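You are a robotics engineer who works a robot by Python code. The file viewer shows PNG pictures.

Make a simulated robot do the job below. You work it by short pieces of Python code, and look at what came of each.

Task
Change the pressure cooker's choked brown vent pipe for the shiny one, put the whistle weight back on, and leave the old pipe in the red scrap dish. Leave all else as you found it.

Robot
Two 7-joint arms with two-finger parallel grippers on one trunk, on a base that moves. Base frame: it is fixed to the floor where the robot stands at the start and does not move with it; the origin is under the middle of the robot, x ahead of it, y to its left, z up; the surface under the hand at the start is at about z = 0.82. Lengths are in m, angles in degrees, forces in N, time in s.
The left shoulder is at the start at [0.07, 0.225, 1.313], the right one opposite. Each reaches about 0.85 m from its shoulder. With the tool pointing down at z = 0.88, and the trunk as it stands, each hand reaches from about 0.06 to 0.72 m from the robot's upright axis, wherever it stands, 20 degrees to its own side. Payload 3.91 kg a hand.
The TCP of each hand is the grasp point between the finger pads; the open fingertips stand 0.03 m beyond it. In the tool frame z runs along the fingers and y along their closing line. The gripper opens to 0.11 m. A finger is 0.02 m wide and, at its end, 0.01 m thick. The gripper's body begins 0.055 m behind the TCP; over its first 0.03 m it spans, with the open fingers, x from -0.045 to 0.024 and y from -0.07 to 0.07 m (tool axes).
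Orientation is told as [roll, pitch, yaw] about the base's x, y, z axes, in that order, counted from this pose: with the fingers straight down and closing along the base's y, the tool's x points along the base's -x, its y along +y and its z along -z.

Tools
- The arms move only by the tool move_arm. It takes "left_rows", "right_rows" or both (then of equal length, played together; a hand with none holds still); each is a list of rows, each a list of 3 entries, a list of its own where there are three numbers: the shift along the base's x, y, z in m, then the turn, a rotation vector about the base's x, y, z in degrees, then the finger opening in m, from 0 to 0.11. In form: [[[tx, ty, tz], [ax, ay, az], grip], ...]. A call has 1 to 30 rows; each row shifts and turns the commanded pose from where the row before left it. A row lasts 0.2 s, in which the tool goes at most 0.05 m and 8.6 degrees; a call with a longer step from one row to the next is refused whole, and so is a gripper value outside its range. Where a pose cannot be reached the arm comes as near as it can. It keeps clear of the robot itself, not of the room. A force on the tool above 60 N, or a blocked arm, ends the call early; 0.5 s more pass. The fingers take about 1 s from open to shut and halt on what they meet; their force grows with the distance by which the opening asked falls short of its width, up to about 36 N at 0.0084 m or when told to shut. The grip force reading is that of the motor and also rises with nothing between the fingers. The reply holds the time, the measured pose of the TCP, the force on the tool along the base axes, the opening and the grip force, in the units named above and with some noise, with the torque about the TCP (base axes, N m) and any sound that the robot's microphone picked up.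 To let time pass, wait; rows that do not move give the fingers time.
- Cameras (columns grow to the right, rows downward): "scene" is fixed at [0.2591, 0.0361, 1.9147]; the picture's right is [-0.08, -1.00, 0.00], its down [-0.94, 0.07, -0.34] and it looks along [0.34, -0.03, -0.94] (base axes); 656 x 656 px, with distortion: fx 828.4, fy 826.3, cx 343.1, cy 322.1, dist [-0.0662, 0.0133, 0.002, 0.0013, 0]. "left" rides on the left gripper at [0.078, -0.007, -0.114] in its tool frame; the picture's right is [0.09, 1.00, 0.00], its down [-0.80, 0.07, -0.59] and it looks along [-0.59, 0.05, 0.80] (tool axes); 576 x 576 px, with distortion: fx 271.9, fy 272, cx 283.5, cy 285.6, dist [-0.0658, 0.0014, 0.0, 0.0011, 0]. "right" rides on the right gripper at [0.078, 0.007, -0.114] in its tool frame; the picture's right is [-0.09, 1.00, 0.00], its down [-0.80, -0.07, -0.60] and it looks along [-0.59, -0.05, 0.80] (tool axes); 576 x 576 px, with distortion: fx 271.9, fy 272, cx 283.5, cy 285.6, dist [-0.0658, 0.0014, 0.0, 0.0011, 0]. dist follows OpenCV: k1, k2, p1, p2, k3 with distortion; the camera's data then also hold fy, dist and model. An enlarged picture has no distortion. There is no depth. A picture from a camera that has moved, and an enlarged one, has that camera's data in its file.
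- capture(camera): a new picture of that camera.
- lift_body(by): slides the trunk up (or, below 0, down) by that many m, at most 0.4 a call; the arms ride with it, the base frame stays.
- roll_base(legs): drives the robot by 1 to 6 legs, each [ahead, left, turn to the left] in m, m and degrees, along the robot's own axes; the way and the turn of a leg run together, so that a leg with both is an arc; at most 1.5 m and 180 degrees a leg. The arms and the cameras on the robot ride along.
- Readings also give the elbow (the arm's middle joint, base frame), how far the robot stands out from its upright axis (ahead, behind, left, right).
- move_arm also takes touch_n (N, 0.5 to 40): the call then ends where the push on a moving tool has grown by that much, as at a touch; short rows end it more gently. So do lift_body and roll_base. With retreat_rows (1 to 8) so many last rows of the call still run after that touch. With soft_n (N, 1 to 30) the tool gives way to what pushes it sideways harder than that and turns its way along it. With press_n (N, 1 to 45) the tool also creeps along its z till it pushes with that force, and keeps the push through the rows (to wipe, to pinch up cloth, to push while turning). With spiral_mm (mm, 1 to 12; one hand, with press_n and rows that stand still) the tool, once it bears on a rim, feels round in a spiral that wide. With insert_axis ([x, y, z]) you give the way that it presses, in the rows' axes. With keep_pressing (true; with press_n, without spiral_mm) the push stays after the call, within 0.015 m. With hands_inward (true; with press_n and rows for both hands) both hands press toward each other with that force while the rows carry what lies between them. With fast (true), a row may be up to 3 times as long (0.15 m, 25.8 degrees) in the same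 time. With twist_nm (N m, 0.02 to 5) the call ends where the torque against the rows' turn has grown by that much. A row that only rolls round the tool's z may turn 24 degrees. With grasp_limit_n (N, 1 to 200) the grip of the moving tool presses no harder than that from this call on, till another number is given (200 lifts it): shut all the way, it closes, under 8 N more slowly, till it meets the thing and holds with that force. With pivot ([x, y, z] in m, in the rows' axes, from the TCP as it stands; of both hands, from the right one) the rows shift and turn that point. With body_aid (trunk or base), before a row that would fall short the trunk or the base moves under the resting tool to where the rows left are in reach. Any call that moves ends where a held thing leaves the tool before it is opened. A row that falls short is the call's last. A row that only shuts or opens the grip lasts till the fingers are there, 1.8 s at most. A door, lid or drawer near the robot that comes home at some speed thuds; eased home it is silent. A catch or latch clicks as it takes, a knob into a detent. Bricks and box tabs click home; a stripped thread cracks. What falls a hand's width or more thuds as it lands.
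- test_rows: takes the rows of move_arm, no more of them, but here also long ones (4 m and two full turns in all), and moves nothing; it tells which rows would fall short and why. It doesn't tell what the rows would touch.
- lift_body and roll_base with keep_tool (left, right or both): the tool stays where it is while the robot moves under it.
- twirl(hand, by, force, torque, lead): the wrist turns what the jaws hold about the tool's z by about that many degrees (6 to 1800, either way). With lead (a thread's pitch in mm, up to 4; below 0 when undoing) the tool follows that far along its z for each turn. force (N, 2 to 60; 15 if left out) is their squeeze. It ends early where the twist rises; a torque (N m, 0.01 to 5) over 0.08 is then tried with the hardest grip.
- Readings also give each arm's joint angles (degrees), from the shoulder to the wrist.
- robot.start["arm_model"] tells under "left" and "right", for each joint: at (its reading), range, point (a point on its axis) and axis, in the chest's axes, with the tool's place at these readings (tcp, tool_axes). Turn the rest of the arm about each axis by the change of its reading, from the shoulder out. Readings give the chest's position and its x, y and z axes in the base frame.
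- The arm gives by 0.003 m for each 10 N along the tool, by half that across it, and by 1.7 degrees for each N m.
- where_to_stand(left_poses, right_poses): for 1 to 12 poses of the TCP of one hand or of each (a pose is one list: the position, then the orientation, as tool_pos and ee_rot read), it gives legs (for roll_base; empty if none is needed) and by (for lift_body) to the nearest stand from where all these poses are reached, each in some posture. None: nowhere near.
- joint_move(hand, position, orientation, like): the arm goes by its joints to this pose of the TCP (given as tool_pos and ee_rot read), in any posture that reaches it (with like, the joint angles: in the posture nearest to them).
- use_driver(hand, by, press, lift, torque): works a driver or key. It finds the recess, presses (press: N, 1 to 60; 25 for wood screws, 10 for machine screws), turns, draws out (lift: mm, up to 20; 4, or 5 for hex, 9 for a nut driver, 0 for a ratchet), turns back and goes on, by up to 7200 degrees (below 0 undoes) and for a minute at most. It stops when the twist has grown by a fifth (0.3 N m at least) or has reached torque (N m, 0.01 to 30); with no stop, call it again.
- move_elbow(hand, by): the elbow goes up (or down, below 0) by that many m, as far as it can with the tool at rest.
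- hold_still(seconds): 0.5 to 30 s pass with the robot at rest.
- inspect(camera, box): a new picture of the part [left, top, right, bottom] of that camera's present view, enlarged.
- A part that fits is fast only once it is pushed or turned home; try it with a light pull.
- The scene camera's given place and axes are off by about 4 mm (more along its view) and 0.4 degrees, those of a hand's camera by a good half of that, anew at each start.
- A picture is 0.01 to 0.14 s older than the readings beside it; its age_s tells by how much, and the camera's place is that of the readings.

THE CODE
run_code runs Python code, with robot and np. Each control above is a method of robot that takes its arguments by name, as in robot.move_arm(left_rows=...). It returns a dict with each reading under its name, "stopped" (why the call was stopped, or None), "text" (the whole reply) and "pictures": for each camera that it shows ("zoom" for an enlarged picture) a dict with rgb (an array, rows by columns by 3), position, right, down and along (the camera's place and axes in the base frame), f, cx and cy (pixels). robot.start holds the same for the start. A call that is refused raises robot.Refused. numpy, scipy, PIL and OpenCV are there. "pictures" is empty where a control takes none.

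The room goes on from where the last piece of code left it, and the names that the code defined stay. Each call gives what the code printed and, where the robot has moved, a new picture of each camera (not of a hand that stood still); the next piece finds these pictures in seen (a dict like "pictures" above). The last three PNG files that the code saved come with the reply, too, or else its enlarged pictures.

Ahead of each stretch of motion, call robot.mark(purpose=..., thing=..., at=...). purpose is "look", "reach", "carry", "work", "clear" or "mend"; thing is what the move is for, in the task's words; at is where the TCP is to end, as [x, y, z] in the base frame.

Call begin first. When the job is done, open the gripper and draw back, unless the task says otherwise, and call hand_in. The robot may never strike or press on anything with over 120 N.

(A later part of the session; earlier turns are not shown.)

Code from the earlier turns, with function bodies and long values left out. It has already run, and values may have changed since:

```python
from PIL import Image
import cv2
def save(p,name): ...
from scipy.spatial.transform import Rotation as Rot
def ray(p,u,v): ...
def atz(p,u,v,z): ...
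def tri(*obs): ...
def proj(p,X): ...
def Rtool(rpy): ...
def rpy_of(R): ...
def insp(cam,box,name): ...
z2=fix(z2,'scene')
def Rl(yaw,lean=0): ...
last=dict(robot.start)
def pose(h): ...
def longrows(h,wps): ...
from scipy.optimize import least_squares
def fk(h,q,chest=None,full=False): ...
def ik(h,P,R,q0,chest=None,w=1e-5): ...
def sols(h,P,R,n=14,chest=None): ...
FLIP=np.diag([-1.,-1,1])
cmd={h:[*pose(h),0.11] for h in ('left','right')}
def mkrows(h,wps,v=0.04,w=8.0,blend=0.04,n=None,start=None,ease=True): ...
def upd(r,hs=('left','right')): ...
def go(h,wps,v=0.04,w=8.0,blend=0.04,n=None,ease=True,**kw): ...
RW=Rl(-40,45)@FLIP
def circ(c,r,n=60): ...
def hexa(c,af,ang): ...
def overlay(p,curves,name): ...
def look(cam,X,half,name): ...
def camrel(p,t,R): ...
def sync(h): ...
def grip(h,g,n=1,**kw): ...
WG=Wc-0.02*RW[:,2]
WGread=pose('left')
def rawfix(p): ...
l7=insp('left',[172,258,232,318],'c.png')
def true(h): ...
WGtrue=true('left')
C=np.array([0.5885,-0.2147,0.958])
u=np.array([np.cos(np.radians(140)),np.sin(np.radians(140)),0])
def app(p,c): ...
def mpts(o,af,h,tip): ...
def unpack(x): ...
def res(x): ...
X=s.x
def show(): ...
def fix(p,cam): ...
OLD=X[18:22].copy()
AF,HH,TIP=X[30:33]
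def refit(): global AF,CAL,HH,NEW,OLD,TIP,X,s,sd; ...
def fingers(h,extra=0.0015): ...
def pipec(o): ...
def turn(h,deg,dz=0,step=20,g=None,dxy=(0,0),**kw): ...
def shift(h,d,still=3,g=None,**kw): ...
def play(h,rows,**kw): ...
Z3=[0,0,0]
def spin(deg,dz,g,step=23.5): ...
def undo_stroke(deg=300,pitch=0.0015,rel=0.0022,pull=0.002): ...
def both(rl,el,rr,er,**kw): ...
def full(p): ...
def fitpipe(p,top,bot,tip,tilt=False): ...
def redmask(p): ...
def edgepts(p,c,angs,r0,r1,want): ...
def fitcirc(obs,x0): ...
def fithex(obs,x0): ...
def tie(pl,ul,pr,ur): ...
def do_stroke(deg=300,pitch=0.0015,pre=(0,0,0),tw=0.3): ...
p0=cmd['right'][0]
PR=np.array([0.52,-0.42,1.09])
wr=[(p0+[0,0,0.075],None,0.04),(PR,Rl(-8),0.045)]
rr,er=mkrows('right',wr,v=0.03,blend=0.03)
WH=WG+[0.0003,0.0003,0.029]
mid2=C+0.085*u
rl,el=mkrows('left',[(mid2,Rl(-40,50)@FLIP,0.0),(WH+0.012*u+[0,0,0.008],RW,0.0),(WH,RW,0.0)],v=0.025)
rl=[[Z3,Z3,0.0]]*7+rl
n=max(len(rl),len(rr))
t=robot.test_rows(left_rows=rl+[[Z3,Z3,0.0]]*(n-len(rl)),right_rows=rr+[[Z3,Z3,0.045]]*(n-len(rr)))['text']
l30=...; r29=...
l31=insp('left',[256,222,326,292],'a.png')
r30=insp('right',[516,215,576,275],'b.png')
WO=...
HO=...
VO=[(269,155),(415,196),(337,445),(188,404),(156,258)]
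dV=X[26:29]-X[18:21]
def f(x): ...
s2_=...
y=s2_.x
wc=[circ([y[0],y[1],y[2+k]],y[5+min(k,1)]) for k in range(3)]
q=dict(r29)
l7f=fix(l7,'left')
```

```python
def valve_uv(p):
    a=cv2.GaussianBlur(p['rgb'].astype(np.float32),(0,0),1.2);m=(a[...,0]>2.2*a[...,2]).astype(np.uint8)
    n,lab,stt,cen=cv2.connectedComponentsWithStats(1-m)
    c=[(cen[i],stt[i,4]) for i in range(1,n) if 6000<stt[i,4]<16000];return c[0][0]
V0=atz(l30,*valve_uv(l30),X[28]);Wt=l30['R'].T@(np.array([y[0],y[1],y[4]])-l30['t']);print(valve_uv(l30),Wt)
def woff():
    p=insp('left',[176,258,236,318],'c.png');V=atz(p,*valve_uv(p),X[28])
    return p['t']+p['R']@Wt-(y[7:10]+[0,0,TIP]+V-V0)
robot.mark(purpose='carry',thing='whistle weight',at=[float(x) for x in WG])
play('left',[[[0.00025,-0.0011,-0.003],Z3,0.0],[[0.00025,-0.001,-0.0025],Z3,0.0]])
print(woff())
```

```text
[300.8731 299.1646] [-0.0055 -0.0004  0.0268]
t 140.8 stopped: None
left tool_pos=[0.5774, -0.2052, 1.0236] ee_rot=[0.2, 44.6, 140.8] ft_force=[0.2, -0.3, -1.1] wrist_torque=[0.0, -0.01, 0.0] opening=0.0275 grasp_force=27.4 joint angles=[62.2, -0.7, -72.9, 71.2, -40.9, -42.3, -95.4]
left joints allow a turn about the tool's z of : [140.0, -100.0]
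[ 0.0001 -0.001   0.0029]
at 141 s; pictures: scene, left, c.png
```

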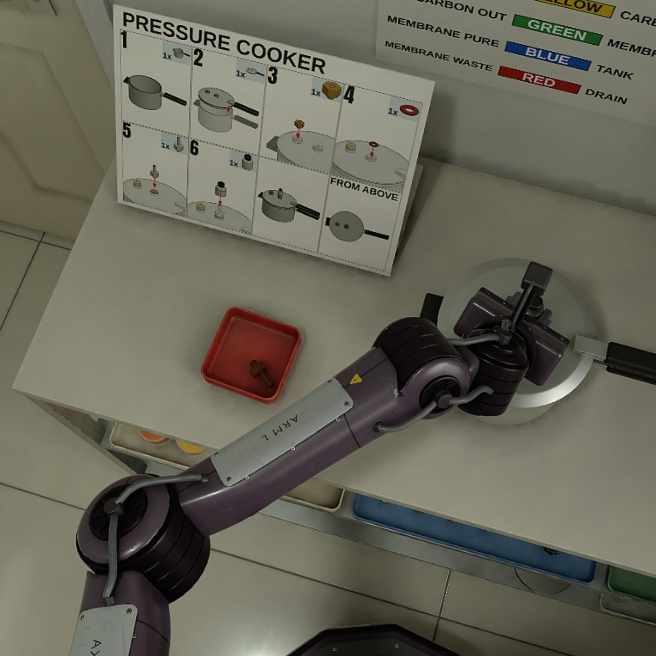

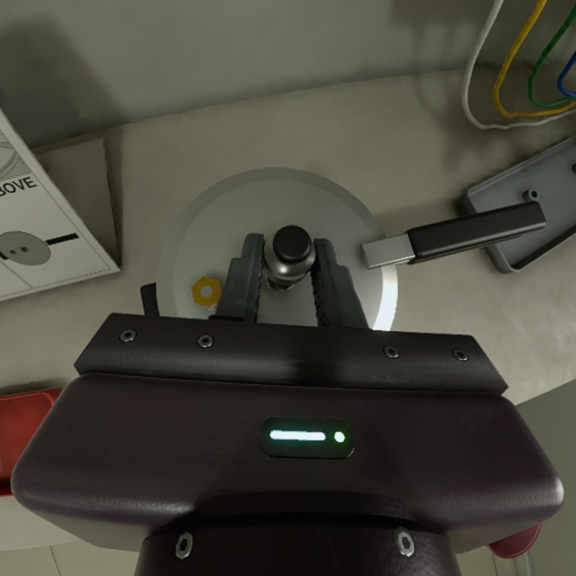

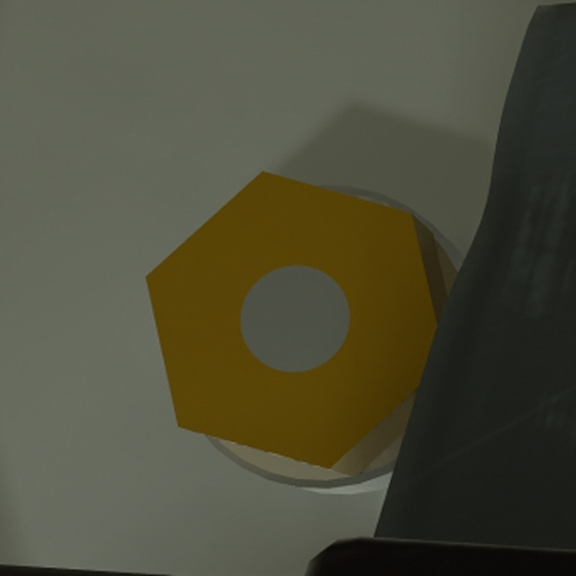

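```python
play('left',[[[0,0.0006,-0.002],Z3,0.0]])
o=woff();print(o)
if np.linalg.norm(o[:2])<0.0013:
    rows=[[[-o[0]*0.5,-o[1]*0.5,-0.001],Z3,0.0]]+[[[0,0,-d],Z3,0.0] for d in (0.0015,0.0015,0.002,0.003,0.003,0.003,0.002,0.0015,0.001,0.001,0.001,0.001,0.001,0.001)]
    r=play('left',rows,touch_n=5)
    print(woff())
r31=look('right',OLD[:3]+[0,0,0.025],50,'b.png');l32=insp('left',[170,215,330,335],'a.png')
```

```text
t 141.3 stopped: None
left tool_pos=[0.5788, -0.2028, 1.0227] ee_rot=[0.2, 44.6, 140.8] ft_force=[-0.2, -0.1, -1.4] wrist_torque=[0.01, 0.02, 0.02] opening=0.0275 grasp_force=28.2 joint angles=[62.0, -0.5, -73.1, 71.4, -40.7, -42.3, -95.4]
left joints allow a turn about the tool's z of : [140.0, -100.0]
[-0.0003 -0.0001  0.0018]
t 144.7 stopped: stopped in row 15 (left hand): the force on the tool changed by as much as was asked; the commanded pose now lies on the row's line, as far along as the tool got
left tool_pos=[0.579, -0.2036, 1.0033] ee_rot=[0.4, 45.1, 141.0] ft_force=[-0.2, 0.3, 0.7] wrist_torque=[0.02, -0.02, 0.01] opening=0.0275 grasp_force=28.1 joint angles=[61.1, -0.3, -75.8, 70.1, -36.6, -40.8, -96.9]
left joints allow a turn about the tool's z of : [140.0, -100.0]
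stopped in row 15 (left hand) : the force on the tool changed by as much as was asked; the commanded pose now lies on the row's line, as far along as the tool got
[ 0.0005 -0.0001 -0.0188]
at 145 s; pictures: scene, left, c.png, b.png, a.png
```

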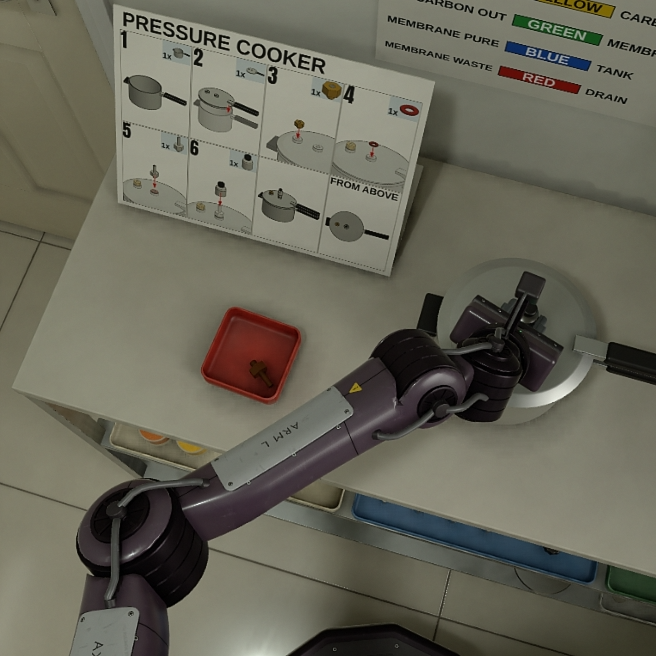

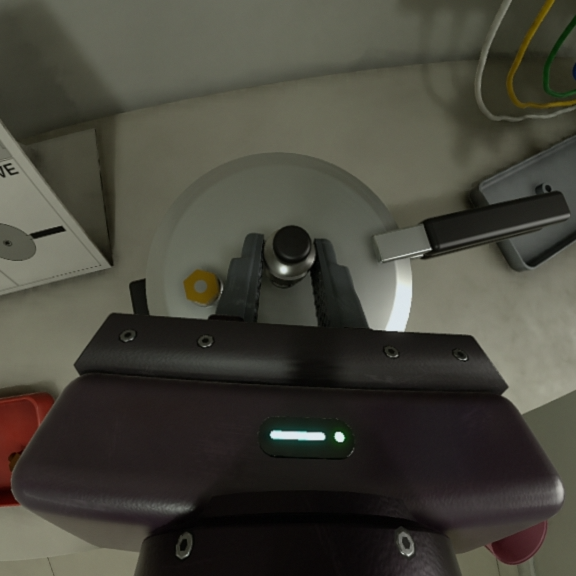

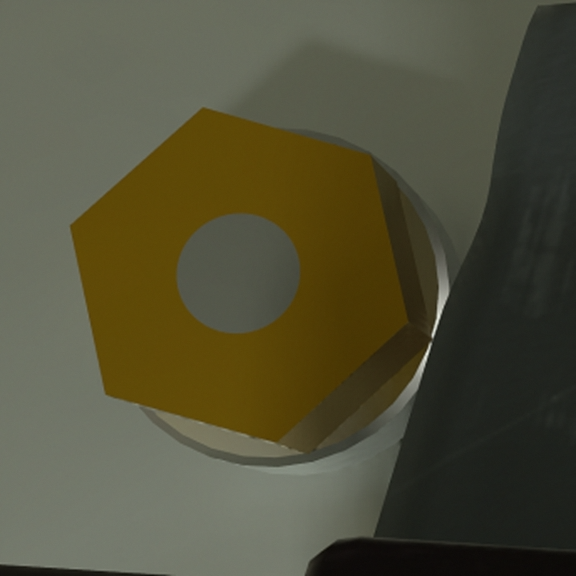

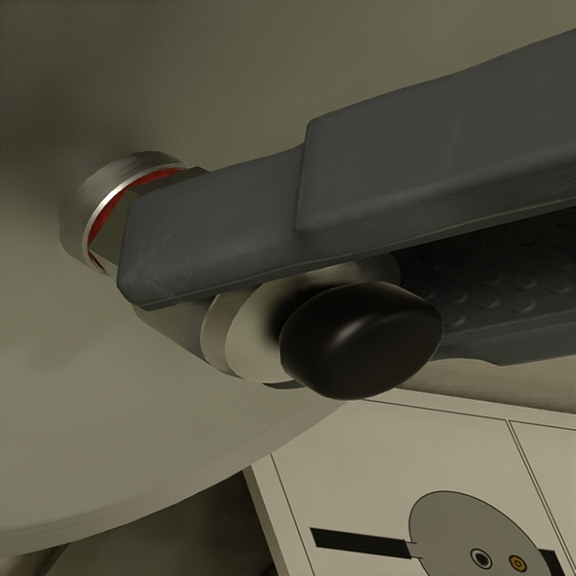

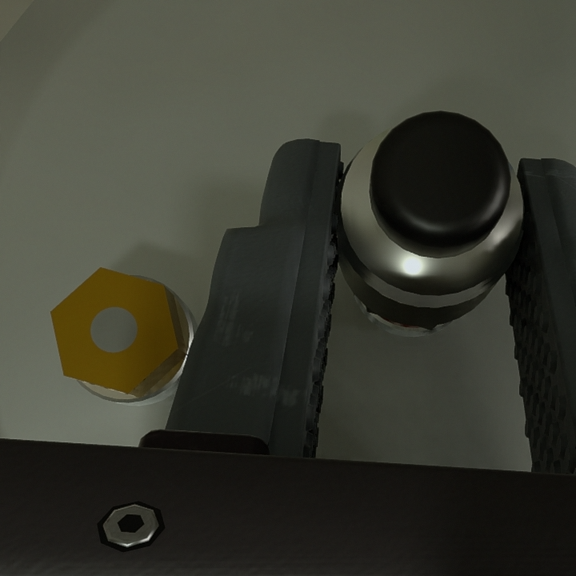

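```python
PE=cmd['left'][0]-0.18*RW[:,2]+0.03*u
robot.mark(purpose='clear',thing='whistle weight',at=[float(x) for x in PE])
grip('left',0.052)
if last['left_opening']>0.045:
    go('left',[(cmd['left'][0]-0.06*RW[:,2],None,0.055),(PE,None,0.06)],v=0.03)
s10=insp('scene',[450,270,570,360],'a.png');r32=look('right',OLD[:3]+[0,0,0.025],50,'b.png');l33=look('left',OLD[:3]+[0,0,0.015],45,'c.png')
Image.fromarray(np.hstack([z2['rgb'],s10['rgb']])).save('a.png')
```

```text
t 145.5 stopped: None
left tool_pos=[0.5773, -0.2028, 1.0034] ee_rot=[0.4, 44.9, 140.9] ft_force=[-0.2, -1.0, 0.2] wrist_torque=[0.02, 0.0, 0.02] opening=0.0516 grasp_force=0.0 joint angles=[61.1, -0.3, -75.8, 70.2, -36.7, -40.9, -96.9]
left_mean force : [0.12, 0.27, 0.12]
right_mean force : [-0.37, -0.42, 0.09]
left joints allow a turn about the tool's z of : [140.0, -100.0]
t 148.4 stopped: None
left tool_pos=[0.4595, -0.1028, 1.1303] ee_rot=[0.2, 44.9, 140.6] ft_force=[0.3, 0.2, -0.3] wrist_torque=[0.0, -0.03, -0.03] opening=0.06 grasp_force=0.0 joint angles=[65.5, 14.9, -62.9, 112.5, -81.0, -48.0, -54.3]
left joints allow a turn about the tool's z of : [160.0, -230.0]
at 148 s; pictures: scene, left, b.png, c.png, a.png
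```

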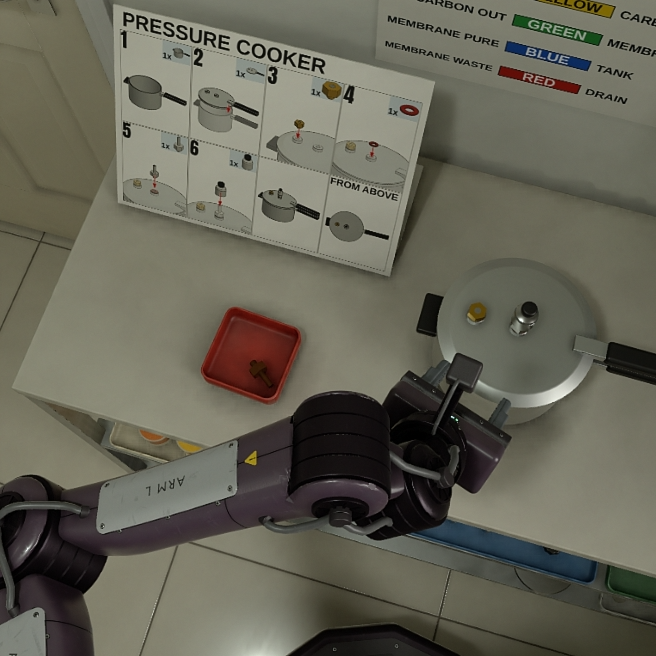

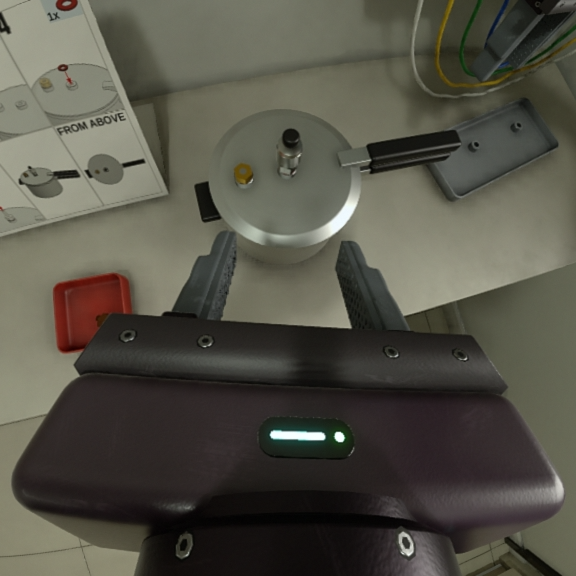

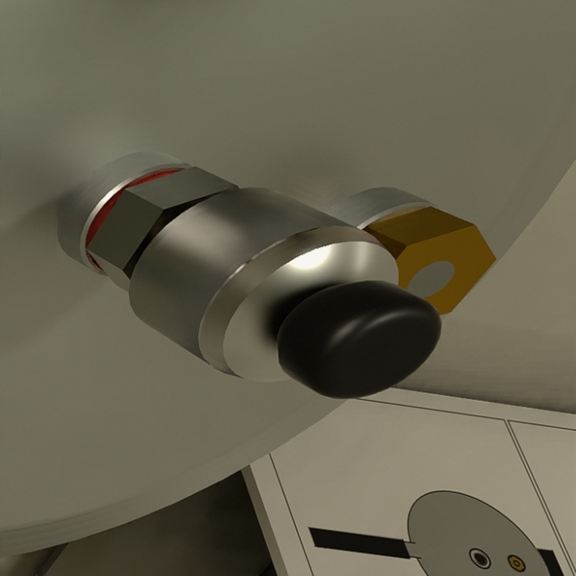

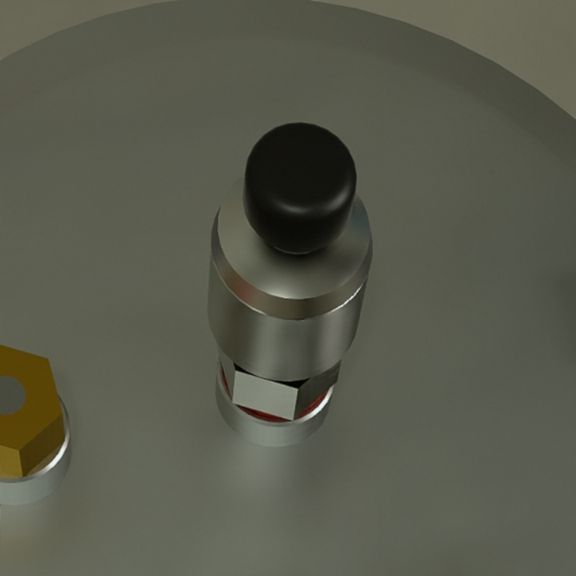

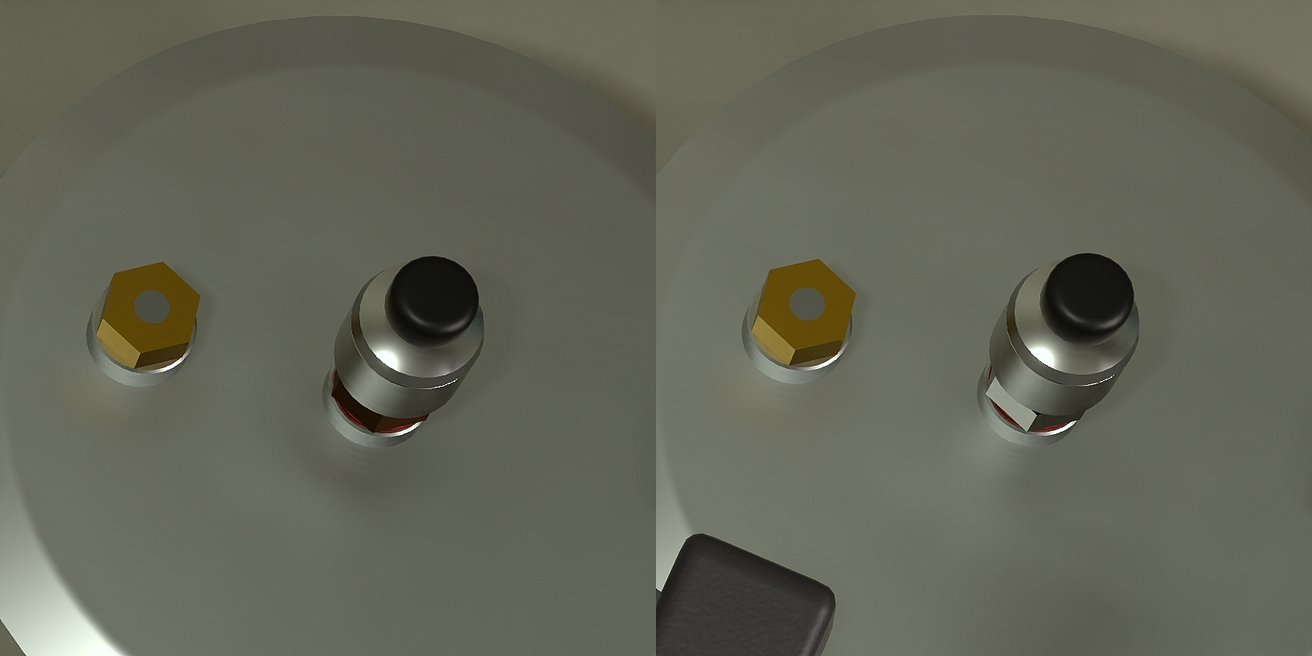

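Request:
hand_in()

```text
Handed in.
```

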